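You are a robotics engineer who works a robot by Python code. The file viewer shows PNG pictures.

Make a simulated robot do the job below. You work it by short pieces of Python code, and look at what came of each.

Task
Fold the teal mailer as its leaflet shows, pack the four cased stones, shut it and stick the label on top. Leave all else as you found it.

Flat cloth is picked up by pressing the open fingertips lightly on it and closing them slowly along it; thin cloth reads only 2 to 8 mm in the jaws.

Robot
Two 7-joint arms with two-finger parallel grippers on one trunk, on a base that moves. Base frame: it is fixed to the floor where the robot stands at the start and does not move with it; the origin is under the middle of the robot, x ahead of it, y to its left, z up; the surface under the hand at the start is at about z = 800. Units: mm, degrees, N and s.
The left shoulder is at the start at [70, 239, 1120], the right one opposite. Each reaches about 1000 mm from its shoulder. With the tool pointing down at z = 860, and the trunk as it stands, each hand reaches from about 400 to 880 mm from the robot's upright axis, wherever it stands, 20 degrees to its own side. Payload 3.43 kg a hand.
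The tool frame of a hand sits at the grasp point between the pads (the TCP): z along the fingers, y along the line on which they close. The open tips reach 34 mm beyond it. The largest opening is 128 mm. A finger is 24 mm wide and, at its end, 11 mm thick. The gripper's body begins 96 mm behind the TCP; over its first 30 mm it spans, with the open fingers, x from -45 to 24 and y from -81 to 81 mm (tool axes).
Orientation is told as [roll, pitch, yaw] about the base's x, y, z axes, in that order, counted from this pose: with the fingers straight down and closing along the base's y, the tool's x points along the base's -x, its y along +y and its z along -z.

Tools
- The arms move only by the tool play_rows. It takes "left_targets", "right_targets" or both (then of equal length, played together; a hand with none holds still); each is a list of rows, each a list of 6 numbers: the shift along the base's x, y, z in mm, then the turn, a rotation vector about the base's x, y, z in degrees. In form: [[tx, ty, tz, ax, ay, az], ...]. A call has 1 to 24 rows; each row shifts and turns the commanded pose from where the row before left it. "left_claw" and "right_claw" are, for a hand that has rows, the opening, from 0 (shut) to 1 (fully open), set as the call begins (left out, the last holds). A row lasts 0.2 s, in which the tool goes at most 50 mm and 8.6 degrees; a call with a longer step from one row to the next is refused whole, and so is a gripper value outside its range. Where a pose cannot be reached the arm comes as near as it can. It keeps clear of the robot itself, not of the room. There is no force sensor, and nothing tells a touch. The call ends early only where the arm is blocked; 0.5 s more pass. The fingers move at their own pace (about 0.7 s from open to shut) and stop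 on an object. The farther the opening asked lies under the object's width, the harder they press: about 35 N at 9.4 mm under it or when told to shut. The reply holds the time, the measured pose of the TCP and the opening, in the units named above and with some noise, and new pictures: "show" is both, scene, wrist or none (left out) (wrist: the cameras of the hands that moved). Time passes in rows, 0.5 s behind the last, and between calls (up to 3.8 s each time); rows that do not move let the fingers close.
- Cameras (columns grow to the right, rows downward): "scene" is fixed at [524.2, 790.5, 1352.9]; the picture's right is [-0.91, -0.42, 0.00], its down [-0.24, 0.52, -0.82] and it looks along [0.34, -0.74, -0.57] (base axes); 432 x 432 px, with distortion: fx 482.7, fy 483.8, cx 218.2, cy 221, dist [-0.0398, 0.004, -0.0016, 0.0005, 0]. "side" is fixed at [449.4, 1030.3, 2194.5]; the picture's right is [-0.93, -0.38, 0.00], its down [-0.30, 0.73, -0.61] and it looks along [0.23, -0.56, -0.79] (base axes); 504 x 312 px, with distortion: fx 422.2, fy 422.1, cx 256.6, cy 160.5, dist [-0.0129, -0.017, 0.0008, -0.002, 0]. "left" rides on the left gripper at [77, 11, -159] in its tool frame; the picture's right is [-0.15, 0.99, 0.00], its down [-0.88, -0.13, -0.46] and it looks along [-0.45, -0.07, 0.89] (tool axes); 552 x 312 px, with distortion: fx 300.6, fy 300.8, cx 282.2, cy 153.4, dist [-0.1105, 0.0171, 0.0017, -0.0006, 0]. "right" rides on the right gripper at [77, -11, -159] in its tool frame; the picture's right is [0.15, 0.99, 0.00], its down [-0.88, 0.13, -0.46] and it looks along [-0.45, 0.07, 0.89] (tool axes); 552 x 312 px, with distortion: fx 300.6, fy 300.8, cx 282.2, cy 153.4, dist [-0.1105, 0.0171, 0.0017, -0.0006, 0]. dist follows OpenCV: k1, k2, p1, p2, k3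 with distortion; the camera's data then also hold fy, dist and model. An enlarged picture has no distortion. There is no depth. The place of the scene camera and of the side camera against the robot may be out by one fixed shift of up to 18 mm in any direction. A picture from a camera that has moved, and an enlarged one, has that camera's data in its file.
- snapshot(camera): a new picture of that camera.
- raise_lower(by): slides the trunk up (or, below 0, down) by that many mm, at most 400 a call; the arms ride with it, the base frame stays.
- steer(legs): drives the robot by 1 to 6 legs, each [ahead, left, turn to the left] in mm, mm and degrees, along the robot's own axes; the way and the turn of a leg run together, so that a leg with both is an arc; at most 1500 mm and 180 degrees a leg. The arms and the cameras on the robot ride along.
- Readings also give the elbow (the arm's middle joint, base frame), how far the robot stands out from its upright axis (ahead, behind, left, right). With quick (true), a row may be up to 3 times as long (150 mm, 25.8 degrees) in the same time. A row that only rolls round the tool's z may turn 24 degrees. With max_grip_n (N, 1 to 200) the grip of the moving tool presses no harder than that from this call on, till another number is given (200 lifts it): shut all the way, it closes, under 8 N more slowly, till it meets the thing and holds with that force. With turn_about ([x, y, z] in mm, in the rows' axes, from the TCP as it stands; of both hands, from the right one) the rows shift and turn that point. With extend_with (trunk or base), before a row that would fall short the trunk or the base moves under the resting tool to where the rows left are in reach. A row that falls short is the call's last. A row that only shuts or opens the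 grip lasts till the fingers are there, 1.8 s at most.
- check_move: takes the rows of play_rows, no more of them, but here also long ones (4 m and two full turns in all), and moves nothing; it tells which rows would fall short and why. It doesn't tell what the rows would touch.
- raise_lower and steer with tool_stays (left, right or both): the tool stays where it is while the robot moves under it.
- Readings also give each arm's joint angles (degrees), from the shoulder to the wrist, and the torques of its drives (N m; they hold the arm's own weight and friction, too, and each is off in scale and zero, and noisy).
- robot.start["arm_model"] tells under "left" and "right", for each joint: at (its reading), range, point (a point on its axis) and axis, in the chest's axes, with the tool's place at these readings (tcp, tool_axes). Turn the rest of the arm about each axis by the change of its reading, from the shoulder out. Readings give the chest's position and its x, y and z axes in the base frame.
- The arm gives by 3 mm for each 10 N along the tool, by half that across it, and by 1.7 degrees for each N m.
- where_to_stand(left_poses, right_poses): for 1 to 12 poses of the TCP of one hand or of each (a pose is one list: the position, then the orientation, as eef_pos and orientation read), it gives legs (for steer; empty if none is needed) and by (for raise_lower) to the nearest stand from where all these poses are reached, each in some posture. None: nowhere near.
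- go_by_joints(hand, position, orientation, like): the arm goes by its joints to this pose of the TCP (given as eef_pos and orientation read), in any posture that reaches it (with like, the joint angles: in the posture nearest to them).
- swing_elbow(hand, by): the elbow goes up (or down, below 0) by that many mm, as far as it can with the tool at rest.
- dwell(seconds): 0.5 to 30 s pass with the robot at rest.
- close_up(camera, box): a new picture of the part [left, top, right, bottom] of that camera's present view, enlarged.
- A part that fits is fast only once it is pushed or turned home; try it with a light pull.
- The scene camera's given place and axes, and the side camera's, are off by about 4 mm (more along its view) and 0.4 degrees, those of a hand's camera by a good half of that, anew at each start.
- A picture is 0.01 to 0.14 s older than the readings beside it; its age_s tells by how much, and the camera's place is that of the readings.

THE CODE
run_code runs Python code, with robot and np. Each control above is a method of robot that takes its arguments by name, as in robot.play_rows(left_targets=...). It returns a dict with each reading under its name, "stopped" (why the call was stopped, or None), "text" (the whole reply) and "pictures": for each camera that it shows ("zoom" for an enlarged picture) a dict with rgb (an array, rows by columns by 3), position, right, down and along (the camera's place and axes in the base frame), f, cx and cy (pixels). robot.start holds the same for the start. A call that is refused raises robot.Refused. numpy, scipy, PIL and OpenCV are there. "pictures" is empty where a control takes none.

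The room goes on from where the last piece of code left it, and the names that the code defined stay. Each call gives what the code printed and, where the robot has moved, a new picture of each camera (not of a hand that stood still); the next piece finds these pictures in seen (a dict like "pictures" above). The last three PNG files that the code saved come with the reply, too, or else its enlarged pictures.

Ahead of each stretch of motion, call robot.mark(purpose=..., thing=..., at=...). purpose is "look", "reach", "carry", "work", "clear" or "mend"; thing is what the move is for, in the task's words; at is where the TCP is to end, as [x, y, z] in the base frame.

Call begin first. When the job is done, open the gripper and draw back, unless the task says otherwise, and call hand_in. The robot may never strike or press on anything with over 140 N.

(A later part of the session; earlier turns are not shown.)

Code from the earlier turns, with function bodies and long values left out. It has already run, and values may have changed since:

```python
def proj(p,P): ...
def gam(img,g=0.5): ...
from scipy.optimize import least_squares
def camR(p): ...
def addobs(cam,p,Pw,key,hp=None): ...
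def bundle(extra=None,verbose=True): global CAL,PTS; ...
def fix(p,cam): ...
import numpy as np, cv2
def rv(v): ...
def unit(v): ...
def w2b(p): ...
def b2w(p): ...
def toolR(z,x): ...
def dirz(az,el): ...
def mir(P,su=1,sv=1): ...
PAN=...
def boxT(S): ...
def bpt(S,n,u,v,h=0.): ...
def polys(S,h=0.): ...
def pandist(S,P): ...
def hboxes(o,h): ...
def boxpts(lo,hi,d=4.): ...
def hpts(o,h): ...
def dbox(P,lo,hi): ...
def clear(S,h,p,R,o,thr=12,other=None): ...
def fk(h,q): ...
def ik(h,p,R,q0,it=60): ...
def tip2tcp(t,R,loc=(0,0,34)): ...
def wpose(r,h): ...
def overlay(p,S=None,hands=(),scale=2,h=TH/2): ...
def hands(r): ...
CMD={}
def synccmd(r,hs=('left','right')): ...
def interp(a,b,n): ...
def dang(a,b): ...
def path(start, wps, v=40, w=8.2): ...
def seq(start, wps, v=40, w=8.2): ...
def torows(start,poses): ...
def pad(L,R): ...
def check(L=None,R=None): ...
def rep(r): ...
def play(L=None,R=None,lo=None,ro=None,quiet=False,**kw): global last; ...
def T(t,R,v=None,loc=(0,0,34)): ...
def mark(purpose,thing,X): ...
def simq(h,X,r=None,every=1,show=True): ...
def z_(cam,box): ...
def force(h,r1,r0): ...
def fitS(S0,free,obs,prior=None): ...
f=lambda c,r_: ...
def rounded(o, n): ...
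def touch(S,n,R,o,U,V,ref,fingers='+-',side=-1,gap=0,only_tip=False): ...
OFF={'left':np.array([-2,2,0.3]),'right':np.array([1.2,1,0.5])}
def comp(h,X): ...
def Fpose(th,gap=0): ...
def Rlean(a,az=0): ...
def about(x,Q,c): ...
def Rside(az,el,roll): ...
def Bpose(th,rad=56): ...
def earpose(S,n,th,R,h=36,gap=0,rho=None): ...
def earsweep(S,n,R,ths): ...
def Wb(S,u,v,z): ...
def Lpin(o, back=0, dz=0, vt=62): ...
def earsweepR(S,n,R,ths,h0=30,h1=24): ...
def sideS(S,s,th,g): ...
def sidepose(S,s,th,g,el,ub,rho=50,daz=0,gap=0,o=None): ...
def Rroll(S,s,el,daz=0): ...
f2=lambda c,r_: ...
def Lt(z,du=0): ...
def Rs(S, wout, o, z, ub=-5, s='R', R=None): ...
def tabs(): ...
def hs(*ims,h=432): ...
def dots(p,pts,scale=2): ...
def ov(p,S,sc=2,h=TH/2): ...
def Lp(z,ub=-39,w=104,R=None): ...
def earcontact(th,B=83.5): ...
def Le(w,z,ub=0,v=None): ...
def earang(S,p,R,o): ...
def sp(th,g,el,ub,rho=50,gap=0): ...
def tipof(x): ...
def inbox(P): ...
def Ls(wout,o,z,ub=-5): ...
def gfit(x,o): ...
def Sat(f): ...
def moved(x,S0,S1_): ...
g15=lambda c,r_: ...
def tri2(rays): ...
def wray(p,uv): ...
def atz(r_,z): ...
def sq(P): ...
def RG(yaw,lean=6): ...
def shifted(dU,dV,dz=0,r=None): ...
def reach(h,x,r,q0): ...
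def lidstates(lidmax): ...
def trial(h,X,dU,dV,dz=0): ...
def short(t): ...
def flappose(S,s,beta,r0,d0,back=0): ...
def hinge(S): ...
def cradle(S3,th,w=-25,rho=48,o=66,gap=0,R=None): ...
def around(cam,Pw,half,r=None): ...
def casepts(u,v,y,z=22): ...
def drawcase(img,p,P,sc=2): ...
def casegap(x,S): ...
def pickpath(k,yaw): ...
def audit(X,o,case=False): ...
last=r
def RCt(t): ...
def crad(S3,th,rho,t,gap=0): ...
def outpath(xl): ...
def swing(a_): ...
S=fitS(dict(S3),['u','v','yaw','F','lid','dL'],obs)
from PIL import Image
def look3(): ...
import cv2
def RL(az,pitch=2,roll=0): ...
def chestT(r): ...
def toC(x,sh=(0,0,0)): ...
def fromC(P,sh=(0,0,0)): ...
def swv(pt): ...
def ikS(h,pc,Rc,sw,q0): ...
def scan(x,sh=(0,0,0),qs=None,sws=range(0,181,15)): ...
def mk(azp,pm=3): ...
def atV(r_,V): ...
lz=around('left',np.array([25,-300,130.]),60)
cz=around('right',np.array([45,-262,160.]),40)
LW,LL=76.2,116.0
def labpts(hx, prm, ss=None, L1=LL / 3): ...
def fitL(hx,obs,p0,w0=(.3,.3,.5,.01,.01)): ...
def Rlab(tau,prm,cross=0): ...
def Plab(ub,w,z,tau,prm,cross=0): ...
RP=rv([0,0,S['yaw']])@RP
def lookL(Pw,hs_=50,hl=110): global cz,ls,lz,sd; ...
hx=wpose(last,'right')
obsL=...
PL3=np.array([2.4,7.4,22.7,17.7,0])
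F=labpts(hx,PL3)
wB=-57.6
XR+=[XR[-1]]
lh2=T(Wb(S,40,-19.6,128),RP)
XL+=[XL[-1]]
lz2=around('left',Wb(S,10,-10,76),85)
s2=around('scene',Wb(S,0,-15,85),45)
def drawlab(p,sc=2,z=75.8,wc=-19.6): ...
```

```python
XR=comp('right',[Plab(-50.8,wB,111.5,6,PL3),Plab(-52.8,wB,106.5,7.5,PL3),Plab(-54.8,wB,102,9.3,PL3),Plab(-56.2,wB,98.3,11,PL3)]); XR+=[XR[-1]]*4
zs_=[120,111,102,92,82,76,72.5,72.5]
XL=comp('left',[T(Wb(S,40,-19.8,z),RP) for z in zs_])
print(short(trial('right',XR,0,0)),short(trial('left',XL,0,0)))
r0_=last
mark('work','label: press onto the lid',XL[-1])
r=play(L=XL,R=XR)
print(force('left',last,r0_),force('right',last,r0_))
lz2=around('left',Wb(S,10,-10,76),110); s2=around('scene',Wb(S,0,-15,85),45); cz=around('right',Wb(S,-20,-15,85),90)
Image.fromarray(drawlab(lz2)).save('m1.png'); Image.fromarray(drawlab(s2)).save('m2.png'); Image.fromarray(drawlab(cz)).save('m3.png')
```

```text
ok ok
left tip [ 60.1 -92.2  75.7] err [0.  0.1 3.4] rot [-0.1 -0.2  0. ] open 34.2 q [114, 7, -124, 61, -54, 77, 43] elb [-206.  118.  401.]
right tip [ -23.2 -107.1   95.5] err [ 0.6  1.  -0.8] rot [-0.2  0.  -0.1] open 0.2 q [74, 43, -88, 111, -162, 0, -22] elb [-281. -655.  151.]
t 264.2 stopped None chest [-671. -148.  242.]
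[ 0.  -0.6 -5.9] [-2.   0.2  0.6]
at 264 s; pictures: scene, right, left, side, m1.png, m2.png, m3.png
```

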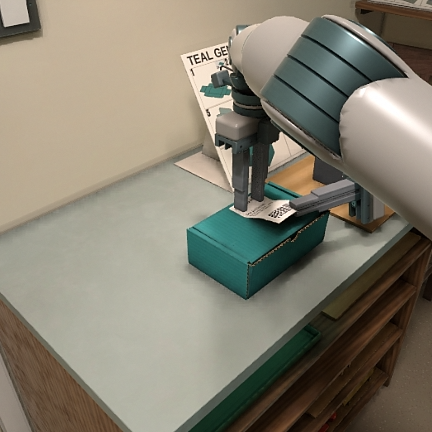

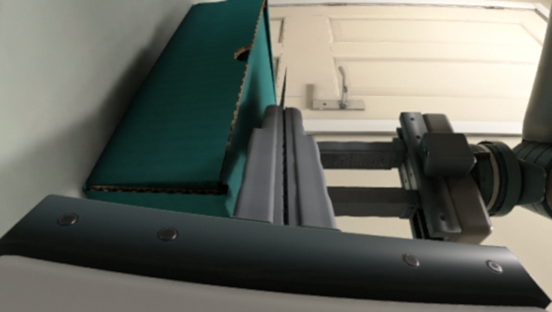

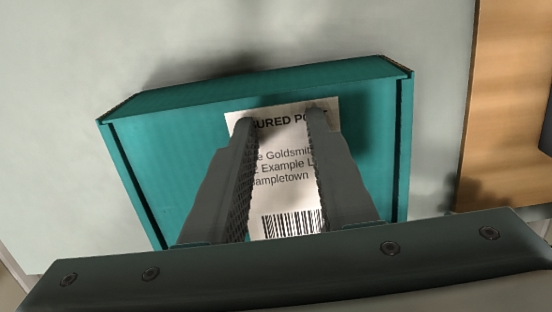

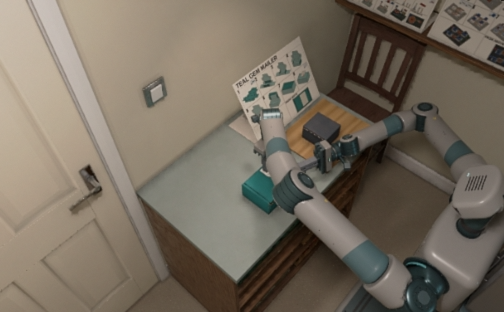

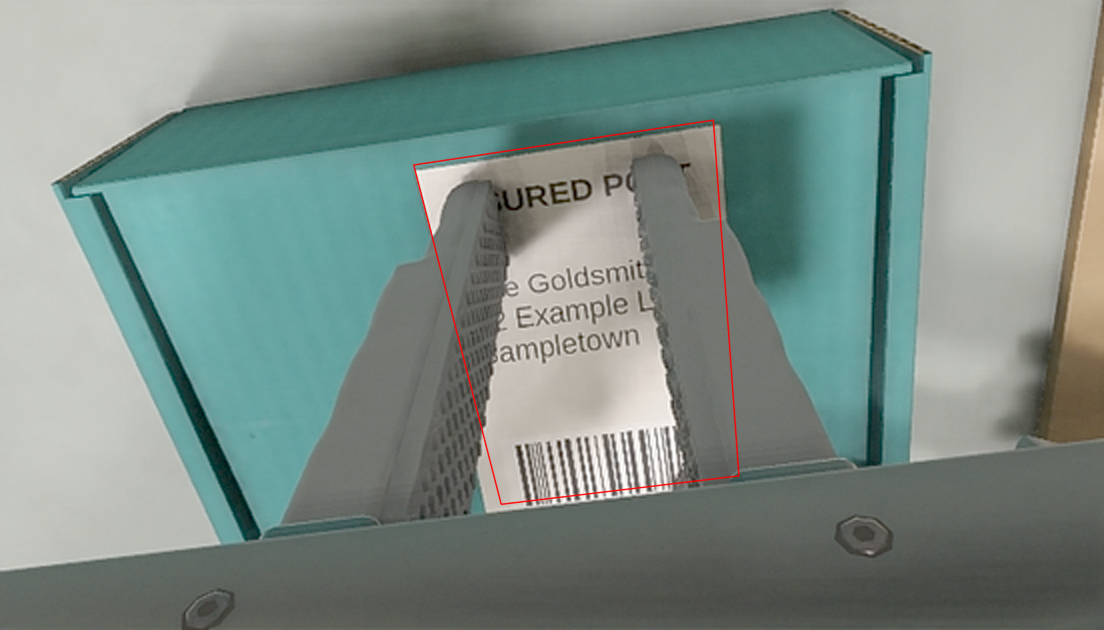

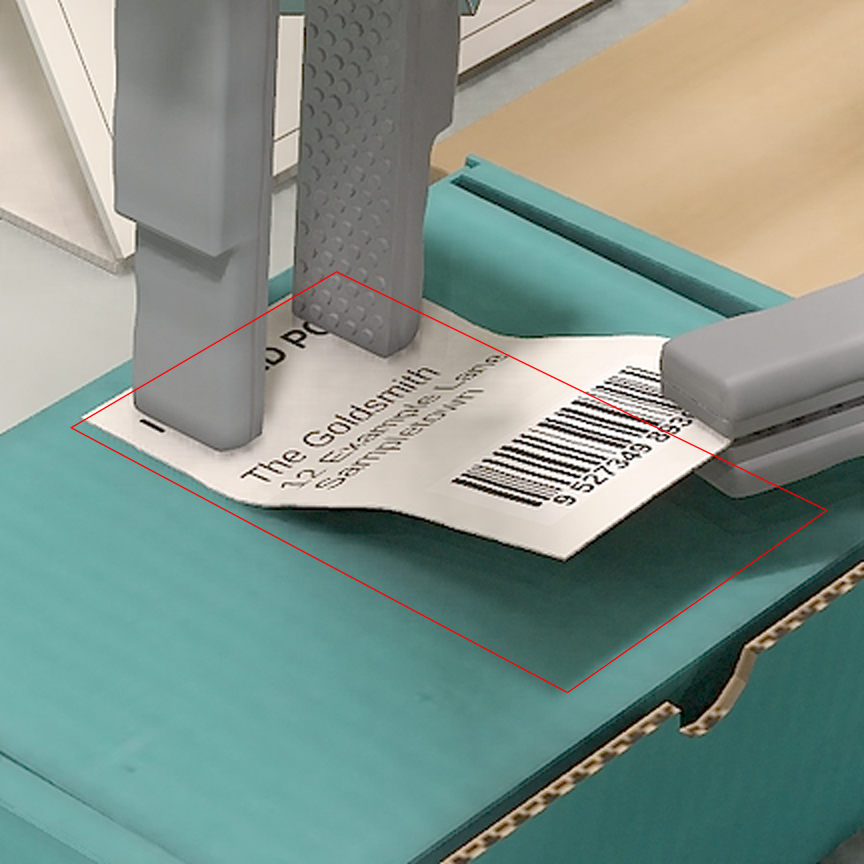

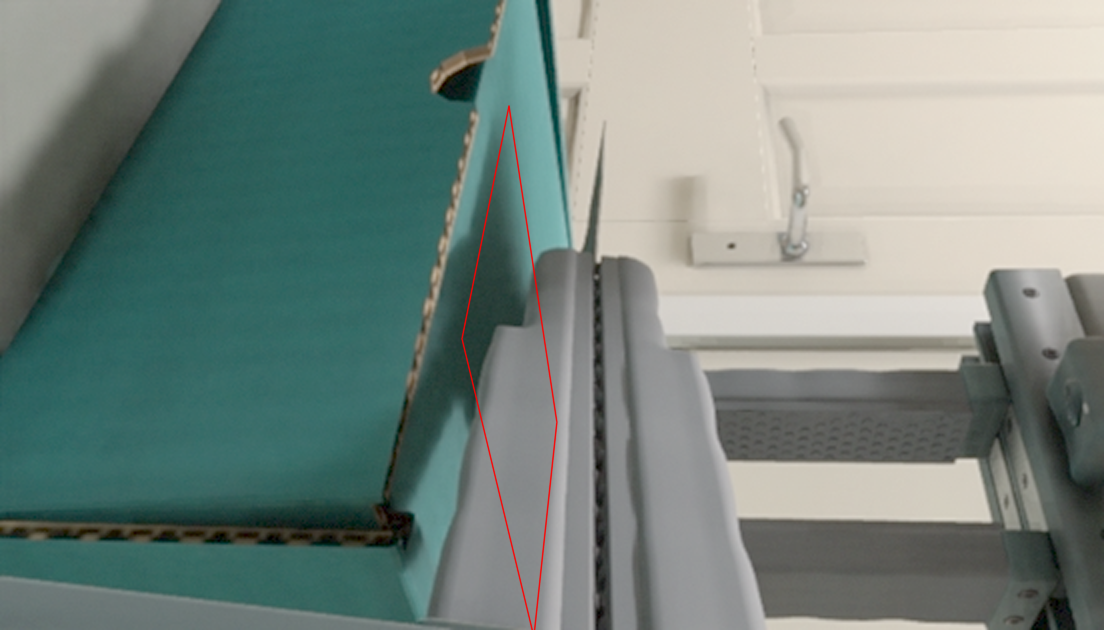

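```python
xr=CMD['right']; d=xr[1][:,2]
XR=[(xr[0]+[0,0,1.2],xr[1]),(xr[0]+[0,0,1.5],xr[1]),(xr[0]-d*12+[0,0,1.2],xr[1]),(xr[0]-d*30+[0,0,1],xr[1]),(xr[0]-d*55+[-3,0,4],xr[1]),(xr[0]-d*85+[-12,0,18],xr[1]),(xr[0]-d*110+[-25,0,38],xr[1])]
print(short(trial('right',XR,0,0)))
for x in XR: print(tipof(x).round(0),clear(S,'right',x[0]+OFF['right'],x[1],6,thr=12)[:6])
```

```text
ok
[ -24. -108.   98.] [('tip-', 'lid', 6.9), ('fin-', 'F', 6.9), ('fin-', 'lid', 4.8), ('fin-', 'tuck', 6.4), ('fin-', 'eFR', 7.0), ('fin-', 'dR', 7.2)]
[ -24. -108.   98.] [('tip-', 'lid', 7.2), ('fin-', 'F', 7.2), ('fin-', 'lid', 5.1), ('fin-', 'tuck', 6.7), ('fin-', 'eFR', 7.3), ('fin-', 'dR', 7.4)]
[ -28. -119.   99.] [('tip-', 'lid', 7.8), ('tip-', 'sR', 11.6), ('tip-', 'iR', 11.6), ('fin-', 'F', 6.9), ('fin-', 'lid', 5.8), ('fin-', 'tuck', 6.4)]
[ -35. -136.  100.] [('tip-', 'lid', 9.1), ('tip-', 'oR', 9.6), ('tip-', 'sR', 8.9), ('tip-', 'iR', 8.9), ('fin-', 'F', 7.0), ('fin-', 'eFR', 8.5)]
[ -47. -159.  104.] [('tip-', 'sR', 12.0), ('tip-', 'iR', 12.0)]
[ -67. -187.  121.] []
[ -90. -210.  143.] []
at 264 s; pictures: scene, side
```

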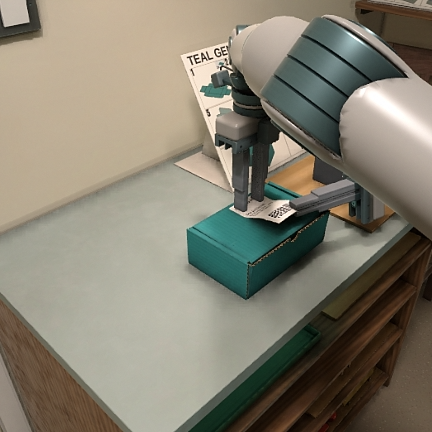

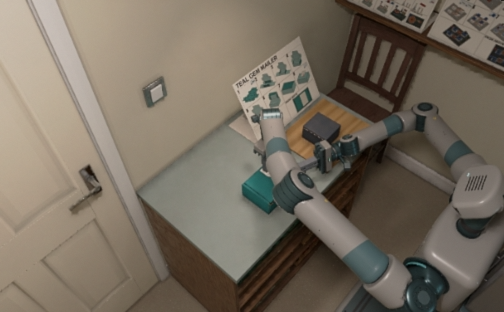

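```python
mark('clear','label',XR[4])
r=play(R=XR[:5],ro=6)
lz2=around('left',Wb(S,10,-10,76),110); s2=around('scene',Wb(S,0,-15,85),45); cz=around('right',Wb(S,-20,-15,85),90)
Image.fromarray(drawlab(lz2)).save('m1.png'); Image.fromarray(drawlab(s2)).save('m2.png'); Image.fromarray(drawlab(cz)).save('m3.png')
```

```text
left tip [ 60.1 -92.1  75.6] err [-0.   0.2  3.3] rot [-0.1 -0.3  0. ] open 34.2 q [114, 7, -124, 61, -54, 77, 43] elb [-208.  116.  403.]
right tip [ -47.  -157.3  103.1] err [ 0.1  1.8 -1.3] rot [-0.1  0.1 -0.3] open 6.1 q [76, 51, -91, 116, -147, -3, -36] elb [-315. -696.  173.]
t 265.7 stopped None chest [-670. -149.  242.]
at 266 s; pictures: scene, right, side, m1.png, m2.png, m3.png
```

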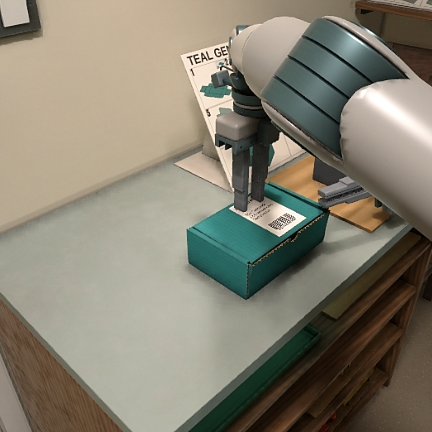

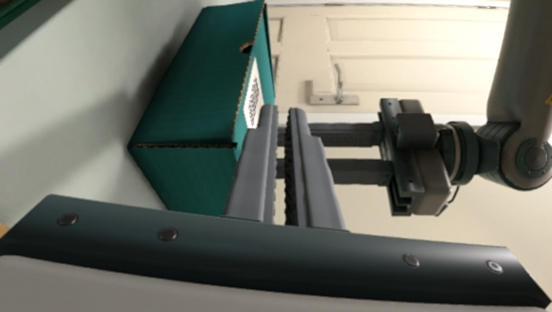

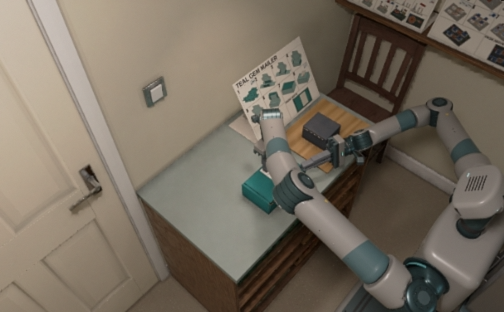

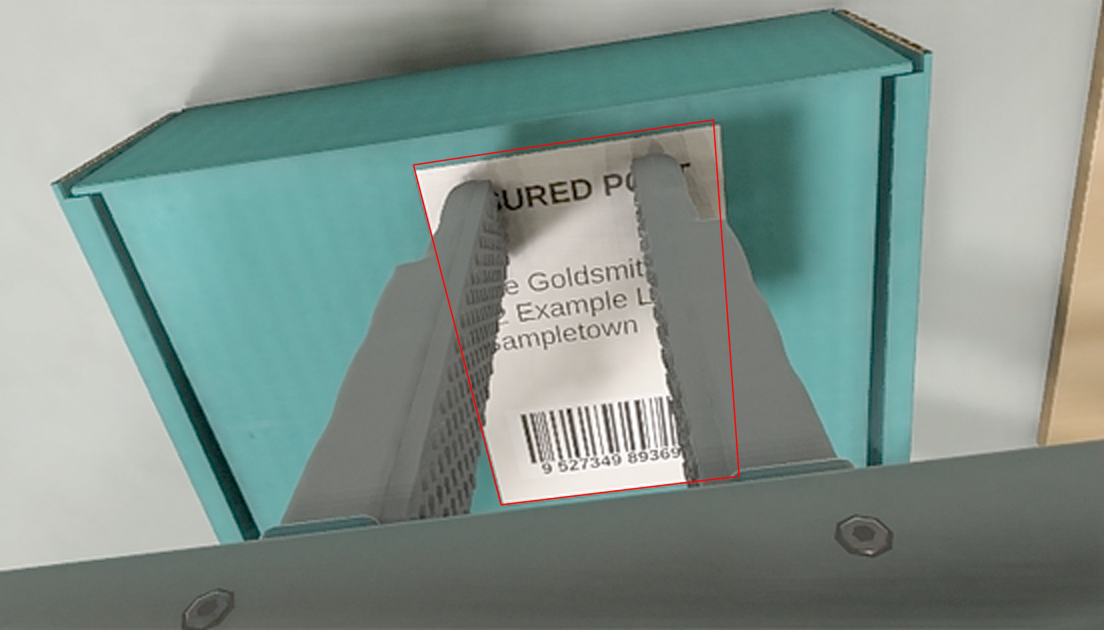

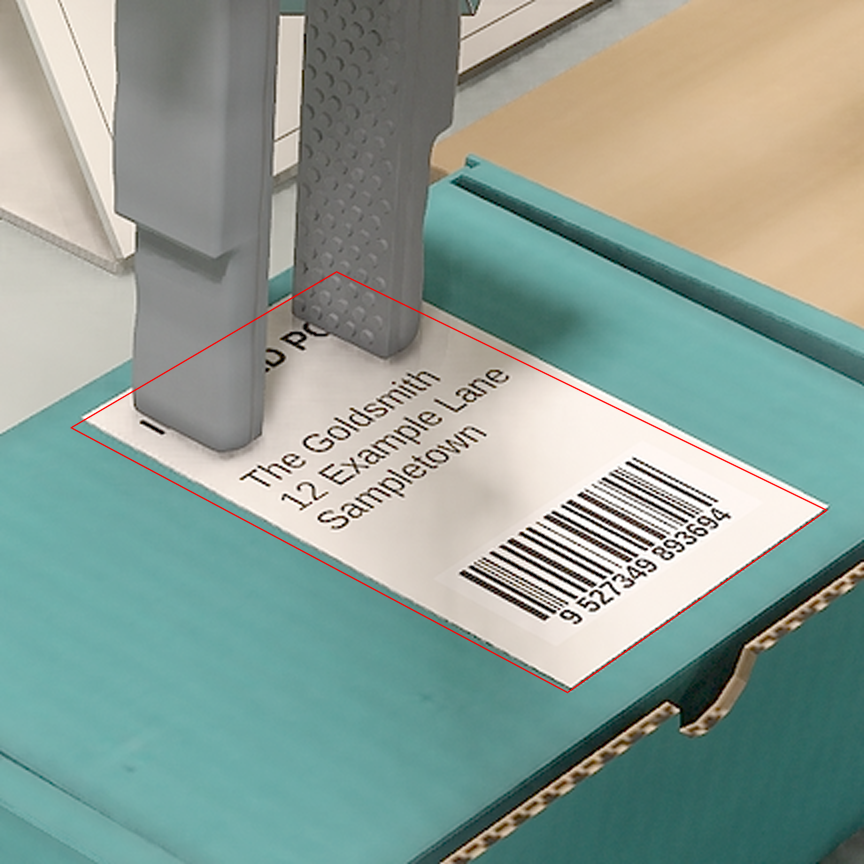

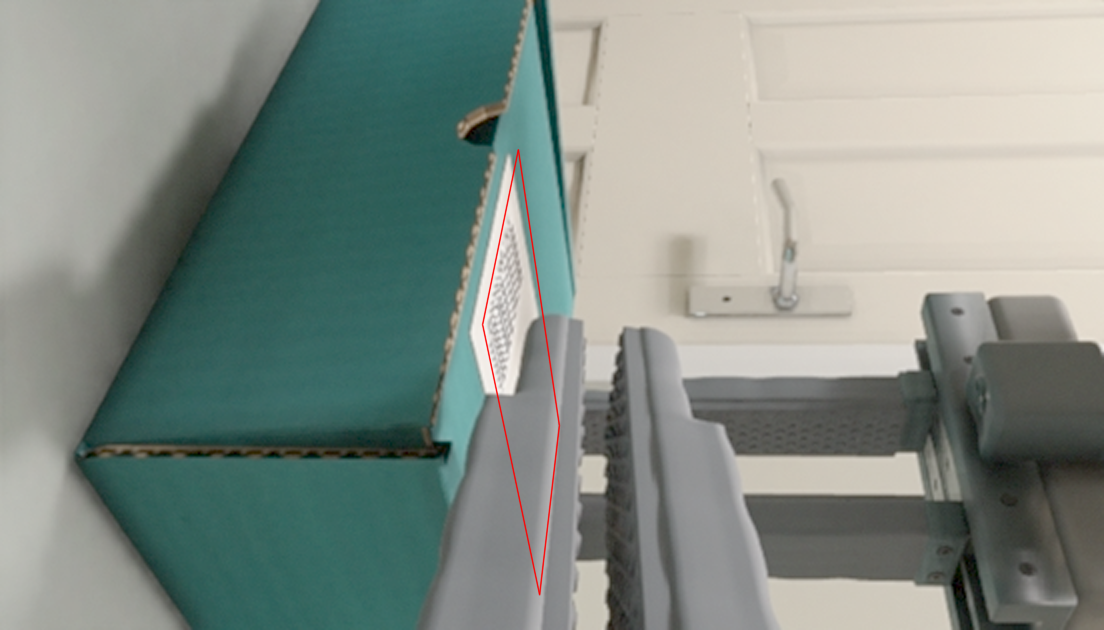

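```python
seq=[(40,71.3),(40,80),(21,86),(1,82),(0,75),(0,69.5),(0,69.5),(0,79),(-19,85),(-38,81),(-39,73.5),(-39,68),(-39,68)]
XL=comp('left',[T(Wb(S,u_,-19.8,z),RP) for u_,z in seq])
XR2=interp(CMD['right'],XR[5],2)+interp(XR[5],XR[6],2); XR2+=[XR2[-1]]*(len(XL)-len(XR2))
print(short(trial('right',XR2,0,0)),short(trial('left',XL,0,0)))
for xl_,xr_ in zip(XL,XR2):
    c_=[c for c in clear(S,'left',xl_[0],xl_[1],34,thr=25,other=('right',xr_[0],xr_[1],6)) if c[1] not in PAN]
    if c_: print(c_)
mark('work','label: press down',XL[-1])
r=play(L=XL,R=XR2)
print(force('left',last,r0_))
lz2=around('left',Wb(S,-10,-10,76),120); s2=around('scene',Wb(S,0,0,55),70); cz=around('right',Wb(S,-20,-15,65),90)
Image.fromarray(drawlab(lz2)).save('m1.png'); Image.fromarray(drawlab(s2)).save('m2.png'); Image.fromarray(drawlab(cz)).save('m3.png')
```

```text
ok ok
left tip [-18.8 -92.5  72.9] err [0.  0.4 5.1] rot [ 0.  -0.3  0. ] open 34.2 q [121, 12, -125, 84, -55, 69, 56] elb [-231.  159.  443.]
right tip [ -89.3 -209.2  140.6] err [ 0.2  0.8 -1.8] rot [-0.   0.2 -0.2] open 6.1 q [84, 60, -96, 124, -146, -5, -34] elb [-364. -749.  217.]
t 268.9 stopped None chest [-671. -148.  243.]
[ -2.5  -1.5 -10.1]
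at 269 s; pictures: scene, right, left, side, m1.png, m2.png, m3.png
```

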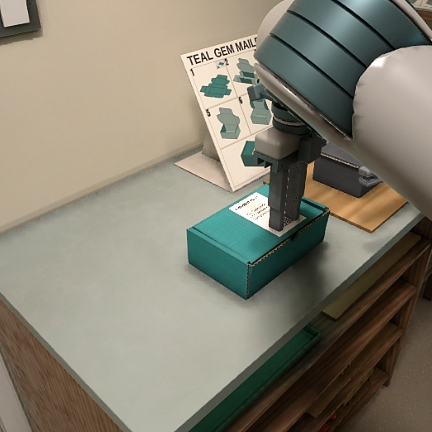

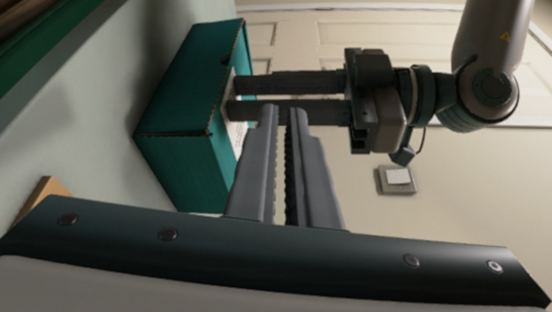

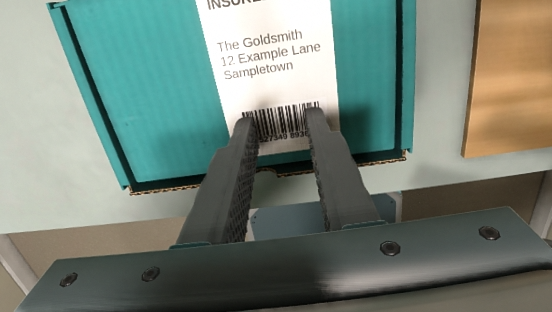

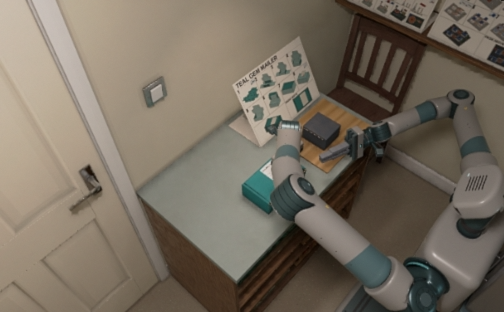

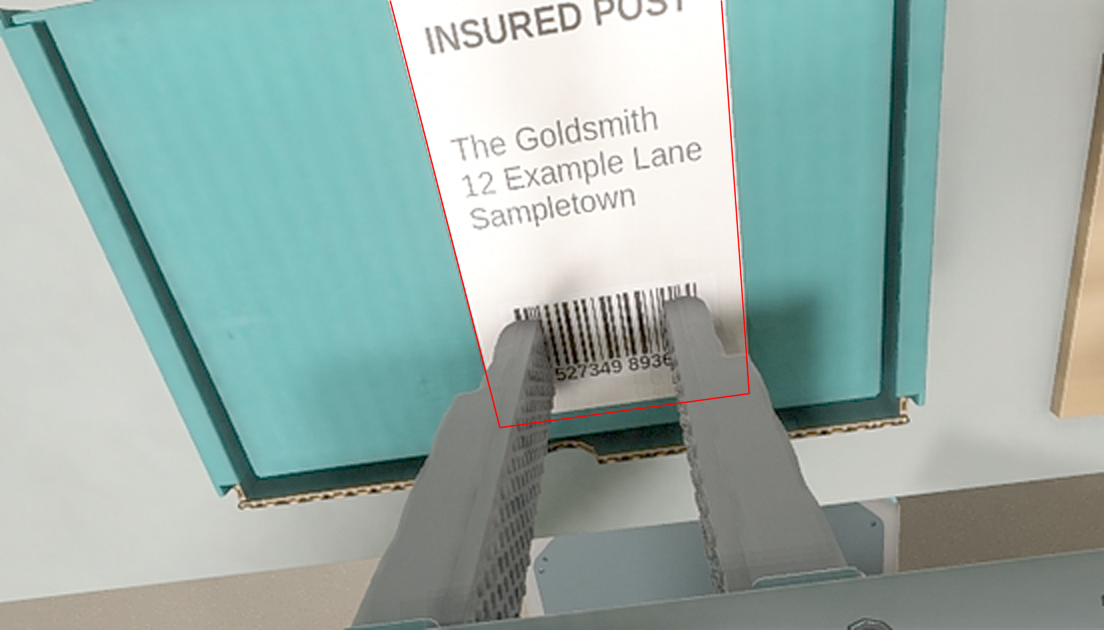

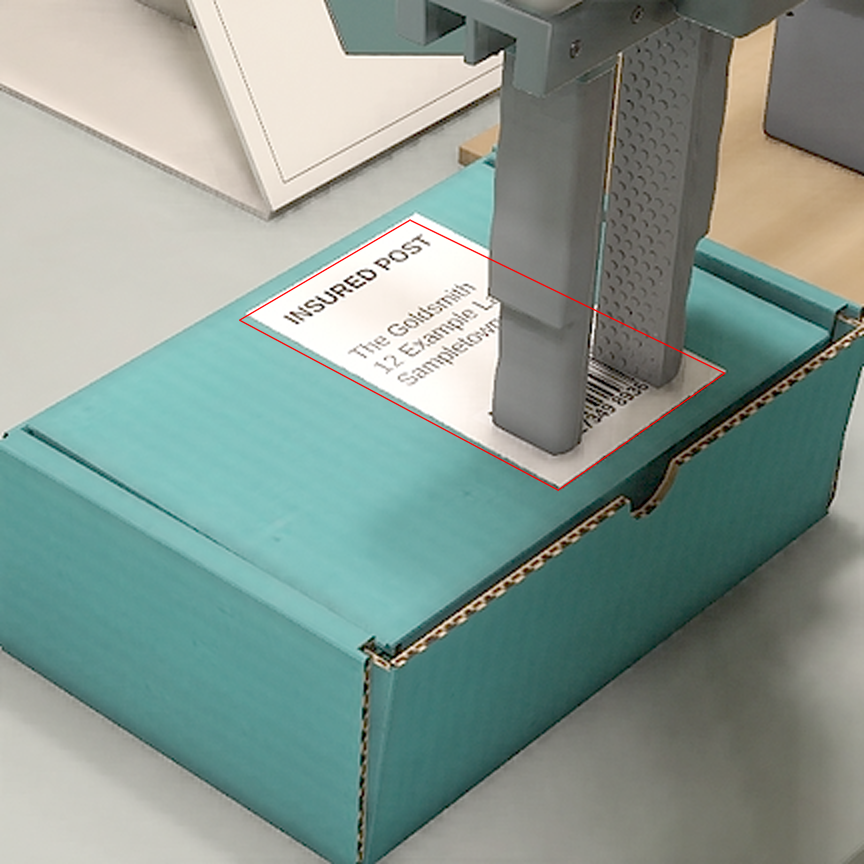

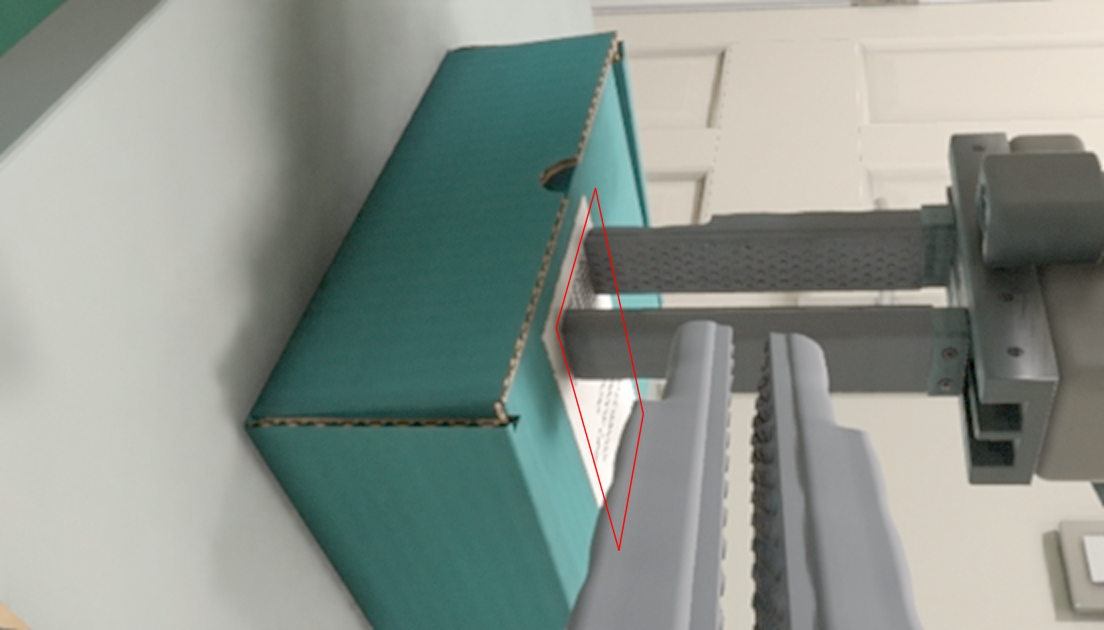

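```python
box_=[60,0,470,232]
bef=z_('left',box_); befs=around('scene',Wb(S,0,0,55),70)
XL=comp('left',[T(Wb(S,-39,-19.8,71.2),RP),T(Wb(S,-39,-17,71.2),RP),T(Wb(S,-39,-16.3,71.2),RP)])
mark('work','label: light check that it sticks',XL[-1])
r=play(L=XL)
print(force('left',last,r0_))
aft=z_('left',box_); afts=around('scene',Wb(S,0,0,55),70)
Image.fromarray(cv2.resize(np.vstack([gam(bef['rgb']),gam(aft['rgb'])]),None,fx=2,fy=2,interpolation=cv2.INTER_CUBIC)).save('m1.png')
g0=cv2.cvtColor(befs['rgb'],cv2.COLOR_RGB2GRAY).astype('f4'); g1=cv2.cvtColor(afts['rgb'],cv2.COLOR_RGB2GRAY).astype('f4')
Image.fromarray(cv2.resize(np.clip(128+(g1-g0)*2,0,255).astype('u1'),None,fx=2,fy=2)).save('m2.png')
def shift(a,b,box):
    l,t,r_,bt=box; A=a[t:bt,l:r_]; B=b[t-8:bt+8,l-8:r_+8]
    A=cv2.resize(A,None,fx=4,fy=4,interpolation=cv2.INTER_CUBIC); B=cv2.resize(B,None,fx=4,fy=4,interpolation=cv2.INTER_CUBIC)
    m=cv2.matchTemplate(B,A,cv2.TM_CCOEFF_NORMED); _,v,_,loc=cv2.minMaxLoc(m); return (np.array(loc)/4-8),round(v,3)
print('label',shift(g0,g1,(135,110,225,200)),'box corner',shift(g0,g1,(160,300,230,360)),'notch',shift(g0,g1,(300,225,350,275)), befs['cx'],afts['cx'],befs['cy'],afts['cy'])
```

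```text
left tip [-18.9 -89.3  73.5] err [0.2 0.2 2.5] rot [-0.1 -0.  -0.1] open 34.0 q [121, 13, -125, 84, -55, 70, 55] elb [-231.  160.  447.]
right tip [ -89.2 -209.4  141. ] err [ 0.3  0.6 -1.4] rot [-0.   0.2 -0.2] open 6.1 q [84, 60, -96, 124, -146, -5, -34] elb [-365. -743.  217.]
t 270.0 stopped None chest [-671. -149.  243.]
[-2.2  0.9 -4.7]
label (array([-0.5,  0.5]), 0.96) box corner (array([-0.75,  0.75]), 0.993) notch (array([-0.5 ,  0.75]), 0.975) 91.1 91.1 195.0 195.0
at 270 s; pictures: scene, side, m1.png, m2.png
```

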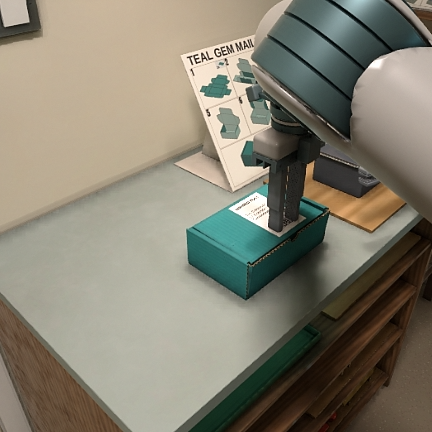

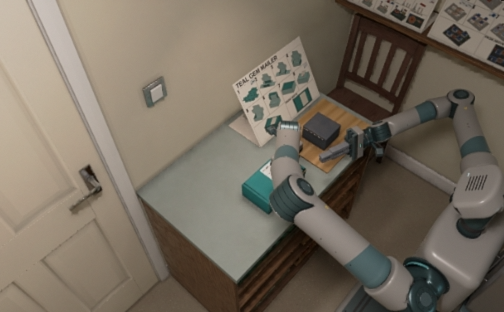

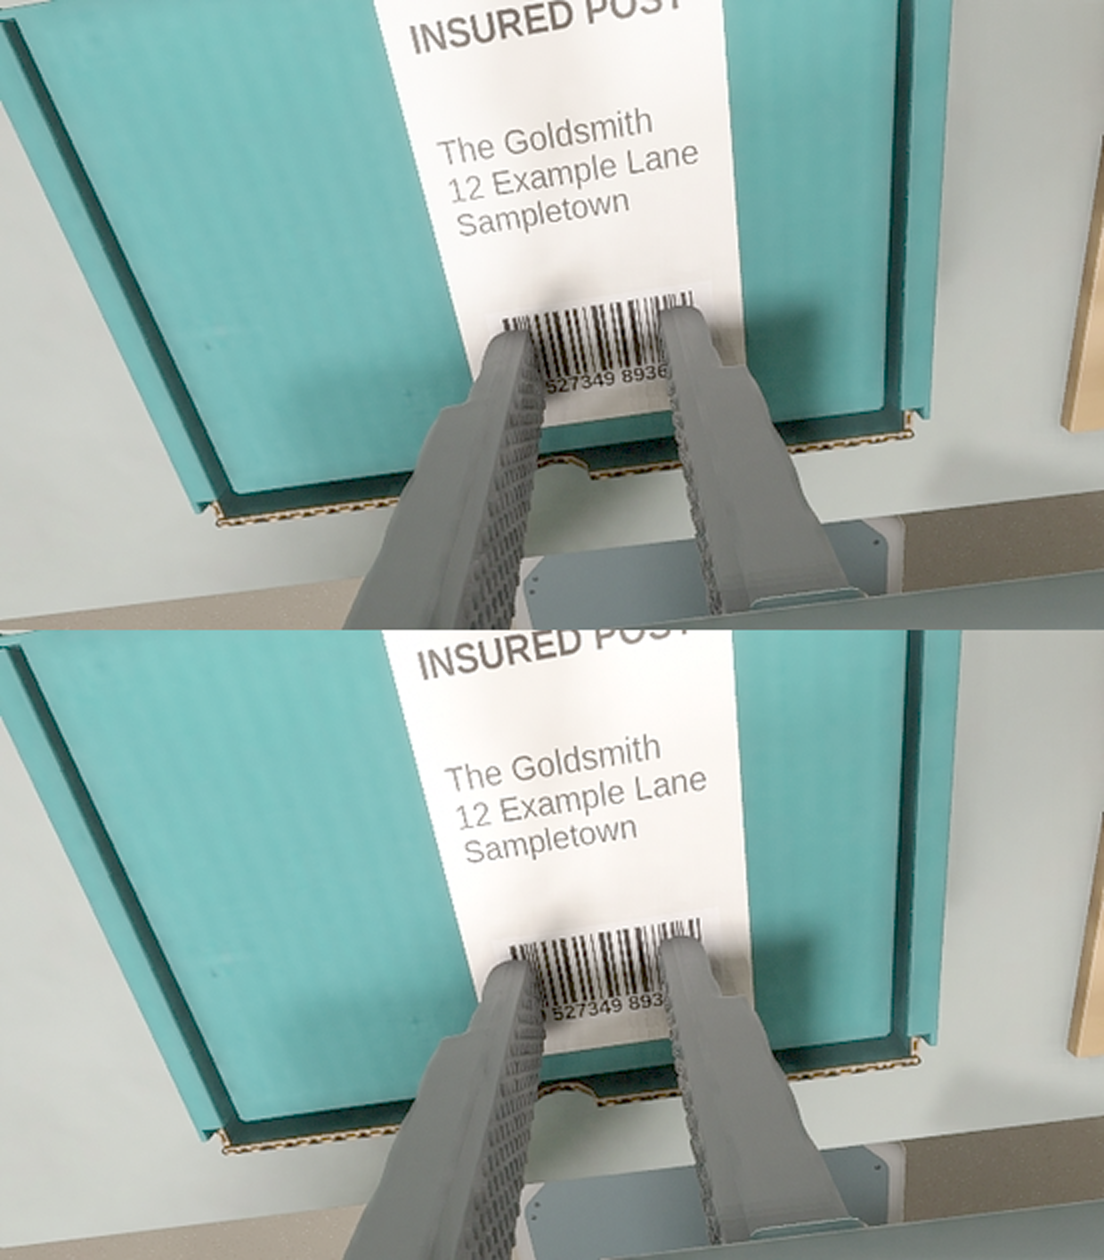

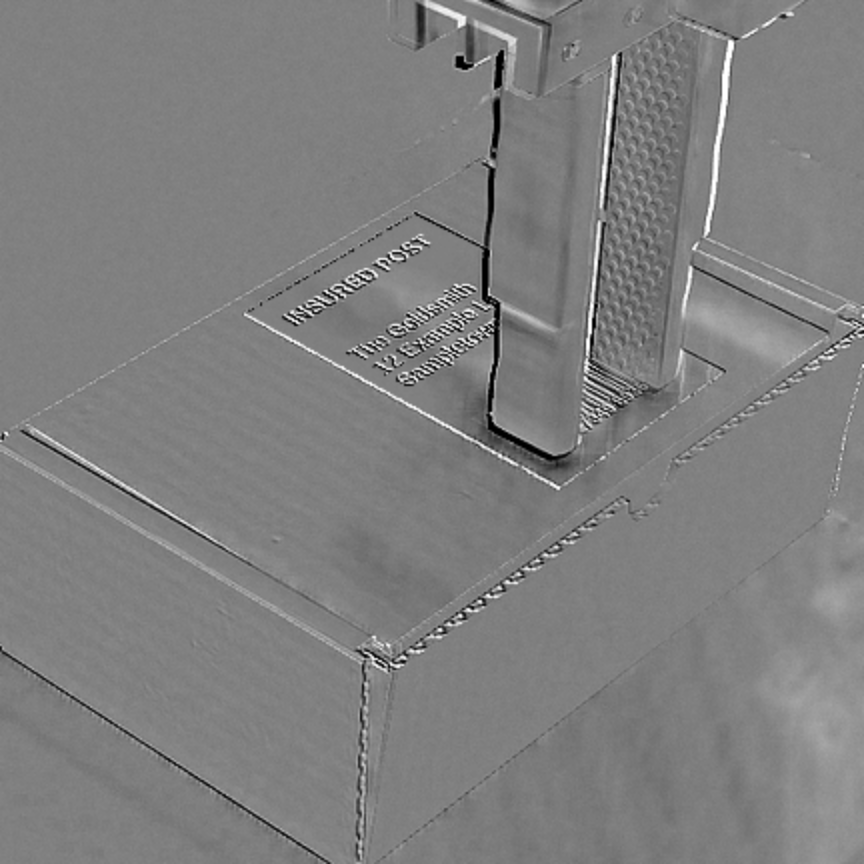

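```python
xa=T(Wb(S,-39,-15,100),RP); xb=T(np.array([-10,-20,190.]),RP); xc_=T(np.array([-10,70,235.]),rv([0,0,-15])@RP)
XL1=interp(CMD['left'],xa,1)
XL2=path(xa,[xb,xc_],v=45,w=8)
xr=CMD['right']; xre=(xr[0]+[-35,-25,70],xr[1])
XR2=interp(xr,xre,len(XL2))
print(len(XL2),short(trial('left',XL1+XL2,0,0)),short(trial('right',XR2,0,0))); simq('right',XR2)
for xl_,xr_ in zip(XL2,XR2):
    print(clear(S,'left',xl_[0],xl_[1],90,thr=25,other=('right',xr_[0],xr_[1],90)),clear(S,'right',xr_[0],xr_[1],90,thr=25))
```

```text
5 ok ok
0 [  91.   61. -104.  125. -129.   -7.  -48.] 0.0 0.0 [-370. -748.  240.]
1 [  97.   62. -108.  126. -123.   -8.  -52.] 0.0 0.0 [-376. -752.  260.]
2 [ 102.   63. -112.  127. -121.   -9.  -52.] 0.0 0.0 [-384. -756.  276.]
3 [ 106.   64. -115.  129. -121.   -9.  -50.] 0.0 0.0 [-393. -760.  289.]
4 [ 111.   65. -117.  130. -122.   -9.  -47.] 0.0 0.0 [-403. -764.  302.]
[] []
[] []
[] []
[] []
[] []
at 270 s; pictures: scene, side
```

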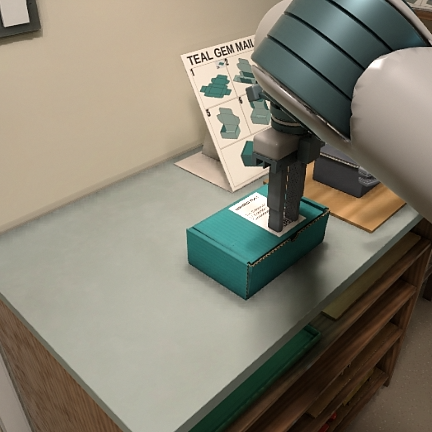

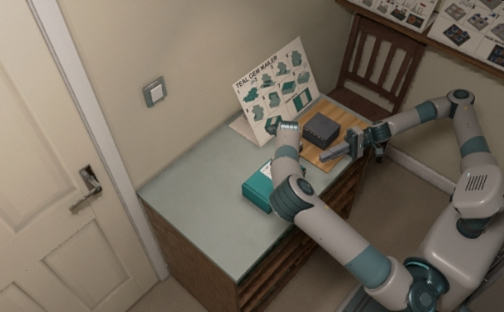

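```python
xre=(xr[0]+[-35,-5,70],xr[1]); XR2=interp(xr,xre,len(XL2))
mark('clear','mailer',xc_)
r=play(L=XL1,quiet=True)
r=play(L=XL2,R=XR2,lo=90,ro=90)
s2=around('scene',Wb(S,0,0,45),75); lz2=around('left',Wb(S,0,0,70),90); cz=around('right',Wb(S,0,0,50),90)
Image.fromarray(cv2.resize(gam(s2['rgb']),None,fx=2,fy=2,interpolation=cv2.INTER_CUBIC)).save('m1.png'); Image.fromarray(drawlab(lz2)).save('m2.png'); Image.fromarray(cv2.resize(gam(cz['rgb']),None,fx=2,fy=2,interpolation=cv2.INTER_CUBIC)).save('m3.png')
```

```text
left tip [ -9.1  69.5 235.7] err [ 1.1 -0.7  0.7] rot [0.3 0.4 0.2] open 89.8 q [130, 27, -121, 75, -54, 91, 24] elb [-294.  260.  483.]
right tip [-123.2 -213.2  212.4] err [ 1.4  1.7 -0.1] rot [ 0.1  0.2 -0.2] open 90.8 q [97, 64, -100, 131, -141, -1, -29] elb [-387. -757.  263.]
t 272.5 stopped None chest [-671. -149.  242.]
at 272 s; pictures: scene, right, left, side, m1.png, m2.png, m3.png
```

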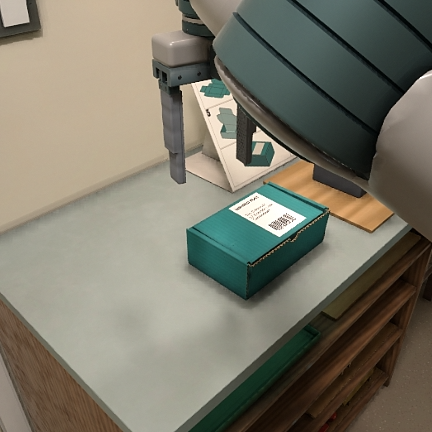

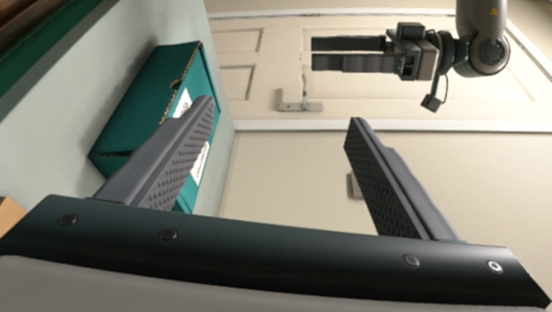

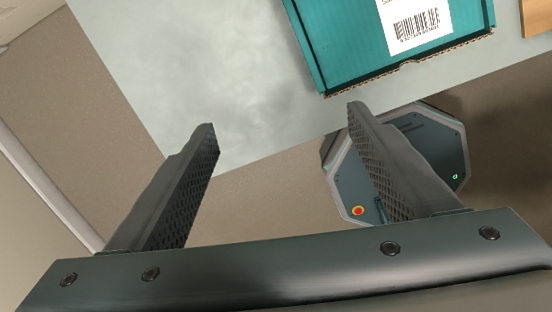

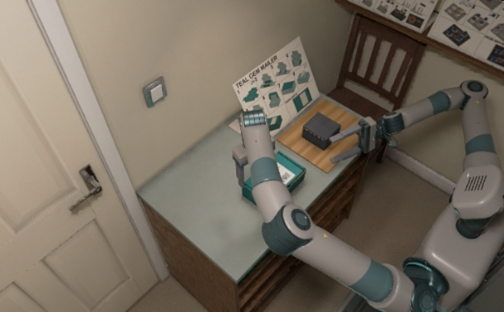

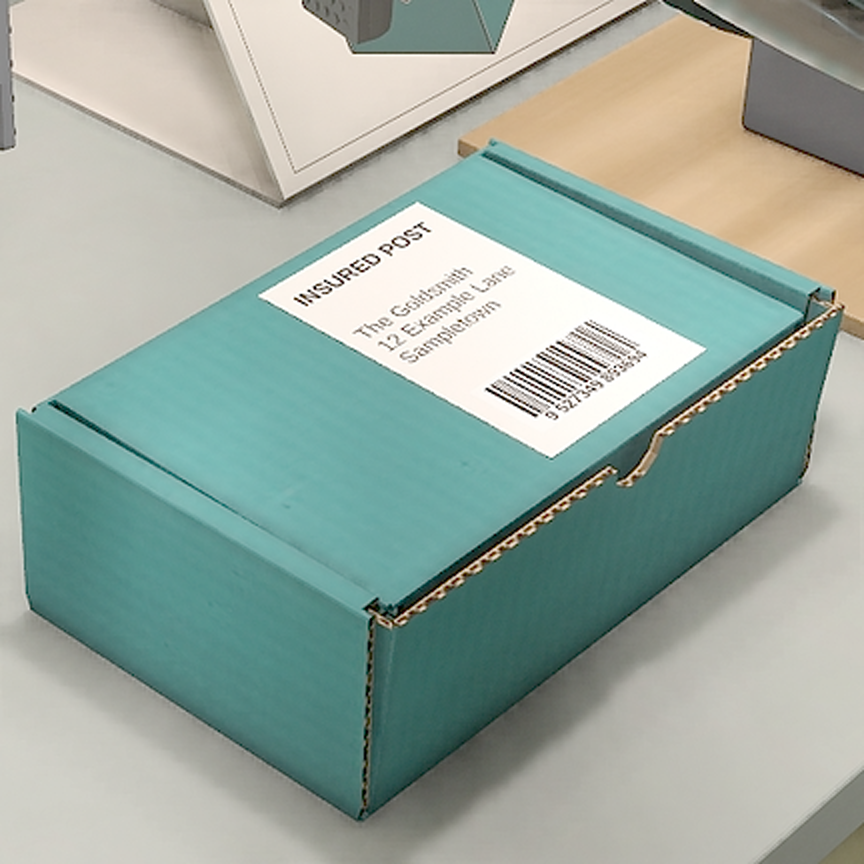

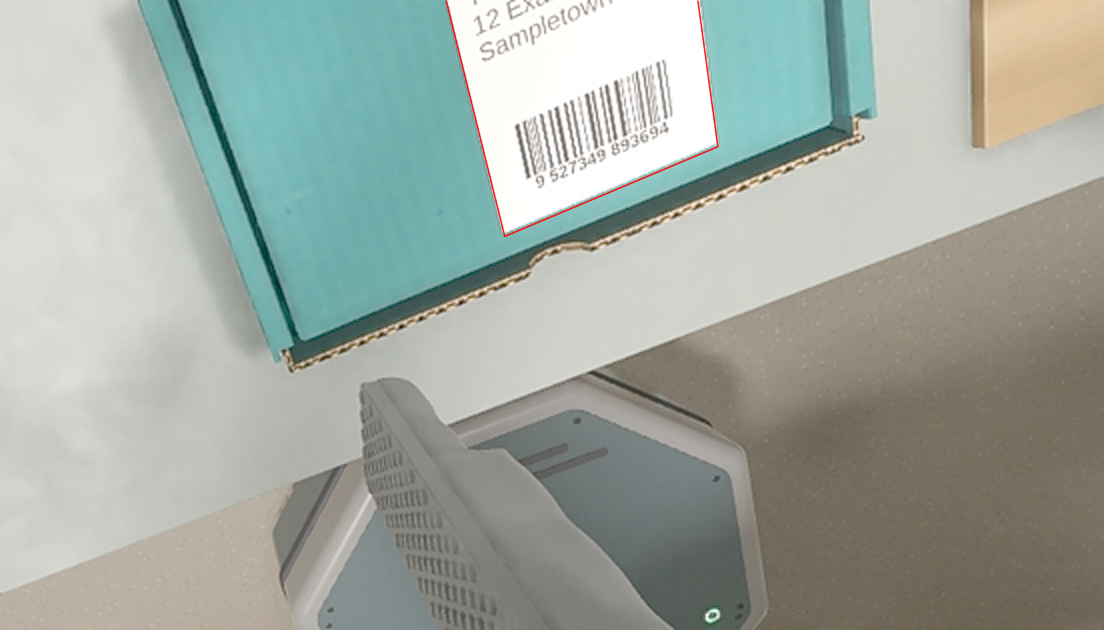

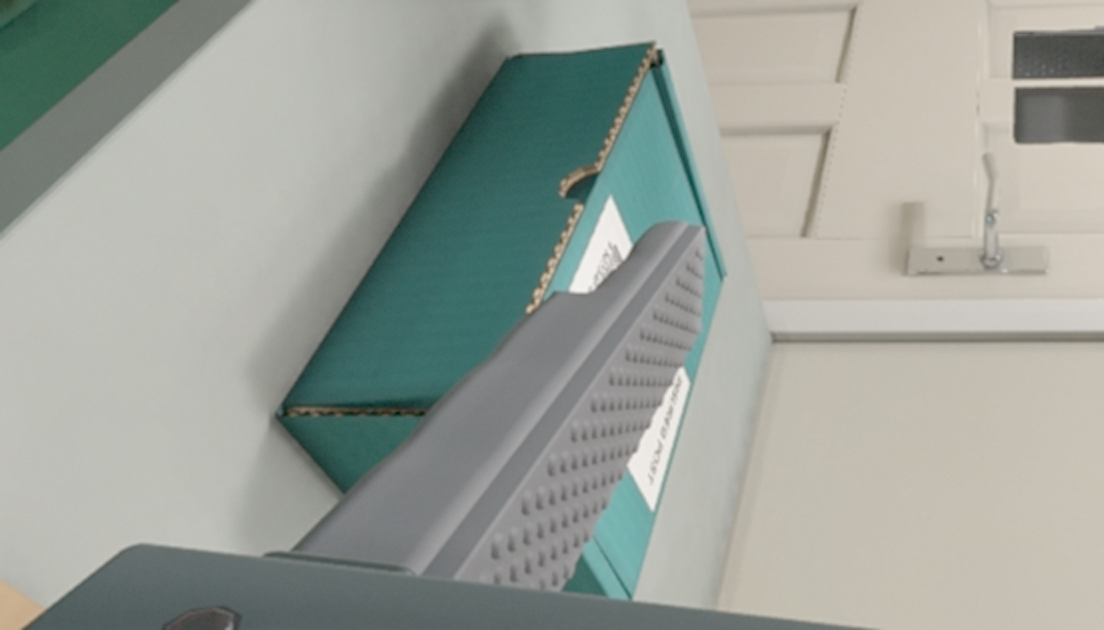

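```python
p0=z_('scene',[175,165,340,310])
robot.dwell(seconds=5)
p1=z_('scene',[175,165,340,310])
g0=cv2.cvtColor(p0['rgb'],cv2.COLOR_RGB2GRAY).astype('f4'); g1=cv2.cvtColor(p1['rgb'],cv2.COLOR_RGB2GRAY).astype('f4')
dd=np.abs(cv2.GaussianBlur(g1-g0*g1.mean()/g0.mean(),(0,0),1.2)); print('max change',dd.max().round(1),np.percentile(dd,99.9).round(1))
st=robot.start['pictures']['side']['rgb']; now=robot.snapshot(camera='side')['pictures']['side']['rgb']
crop=lambda a: cv2.resize(gam(a)[10:240,130:430],None,fx=3,fy=3,interpolation=cv2.INTER_CUBIC)
Image.fromarray(np.vstack([crop(st),crop(now)])).save('m1.png')
Image.fromarray(cv2.resize(gam(p1['rgb']),None,fx=2,fy=2,interpolation=cv2.INTER_CUBIC)).save('m2.png')
```

```text
max change 75.0 23.4
at 277 s; pictures: scene, side, m1.png, m2.png
```

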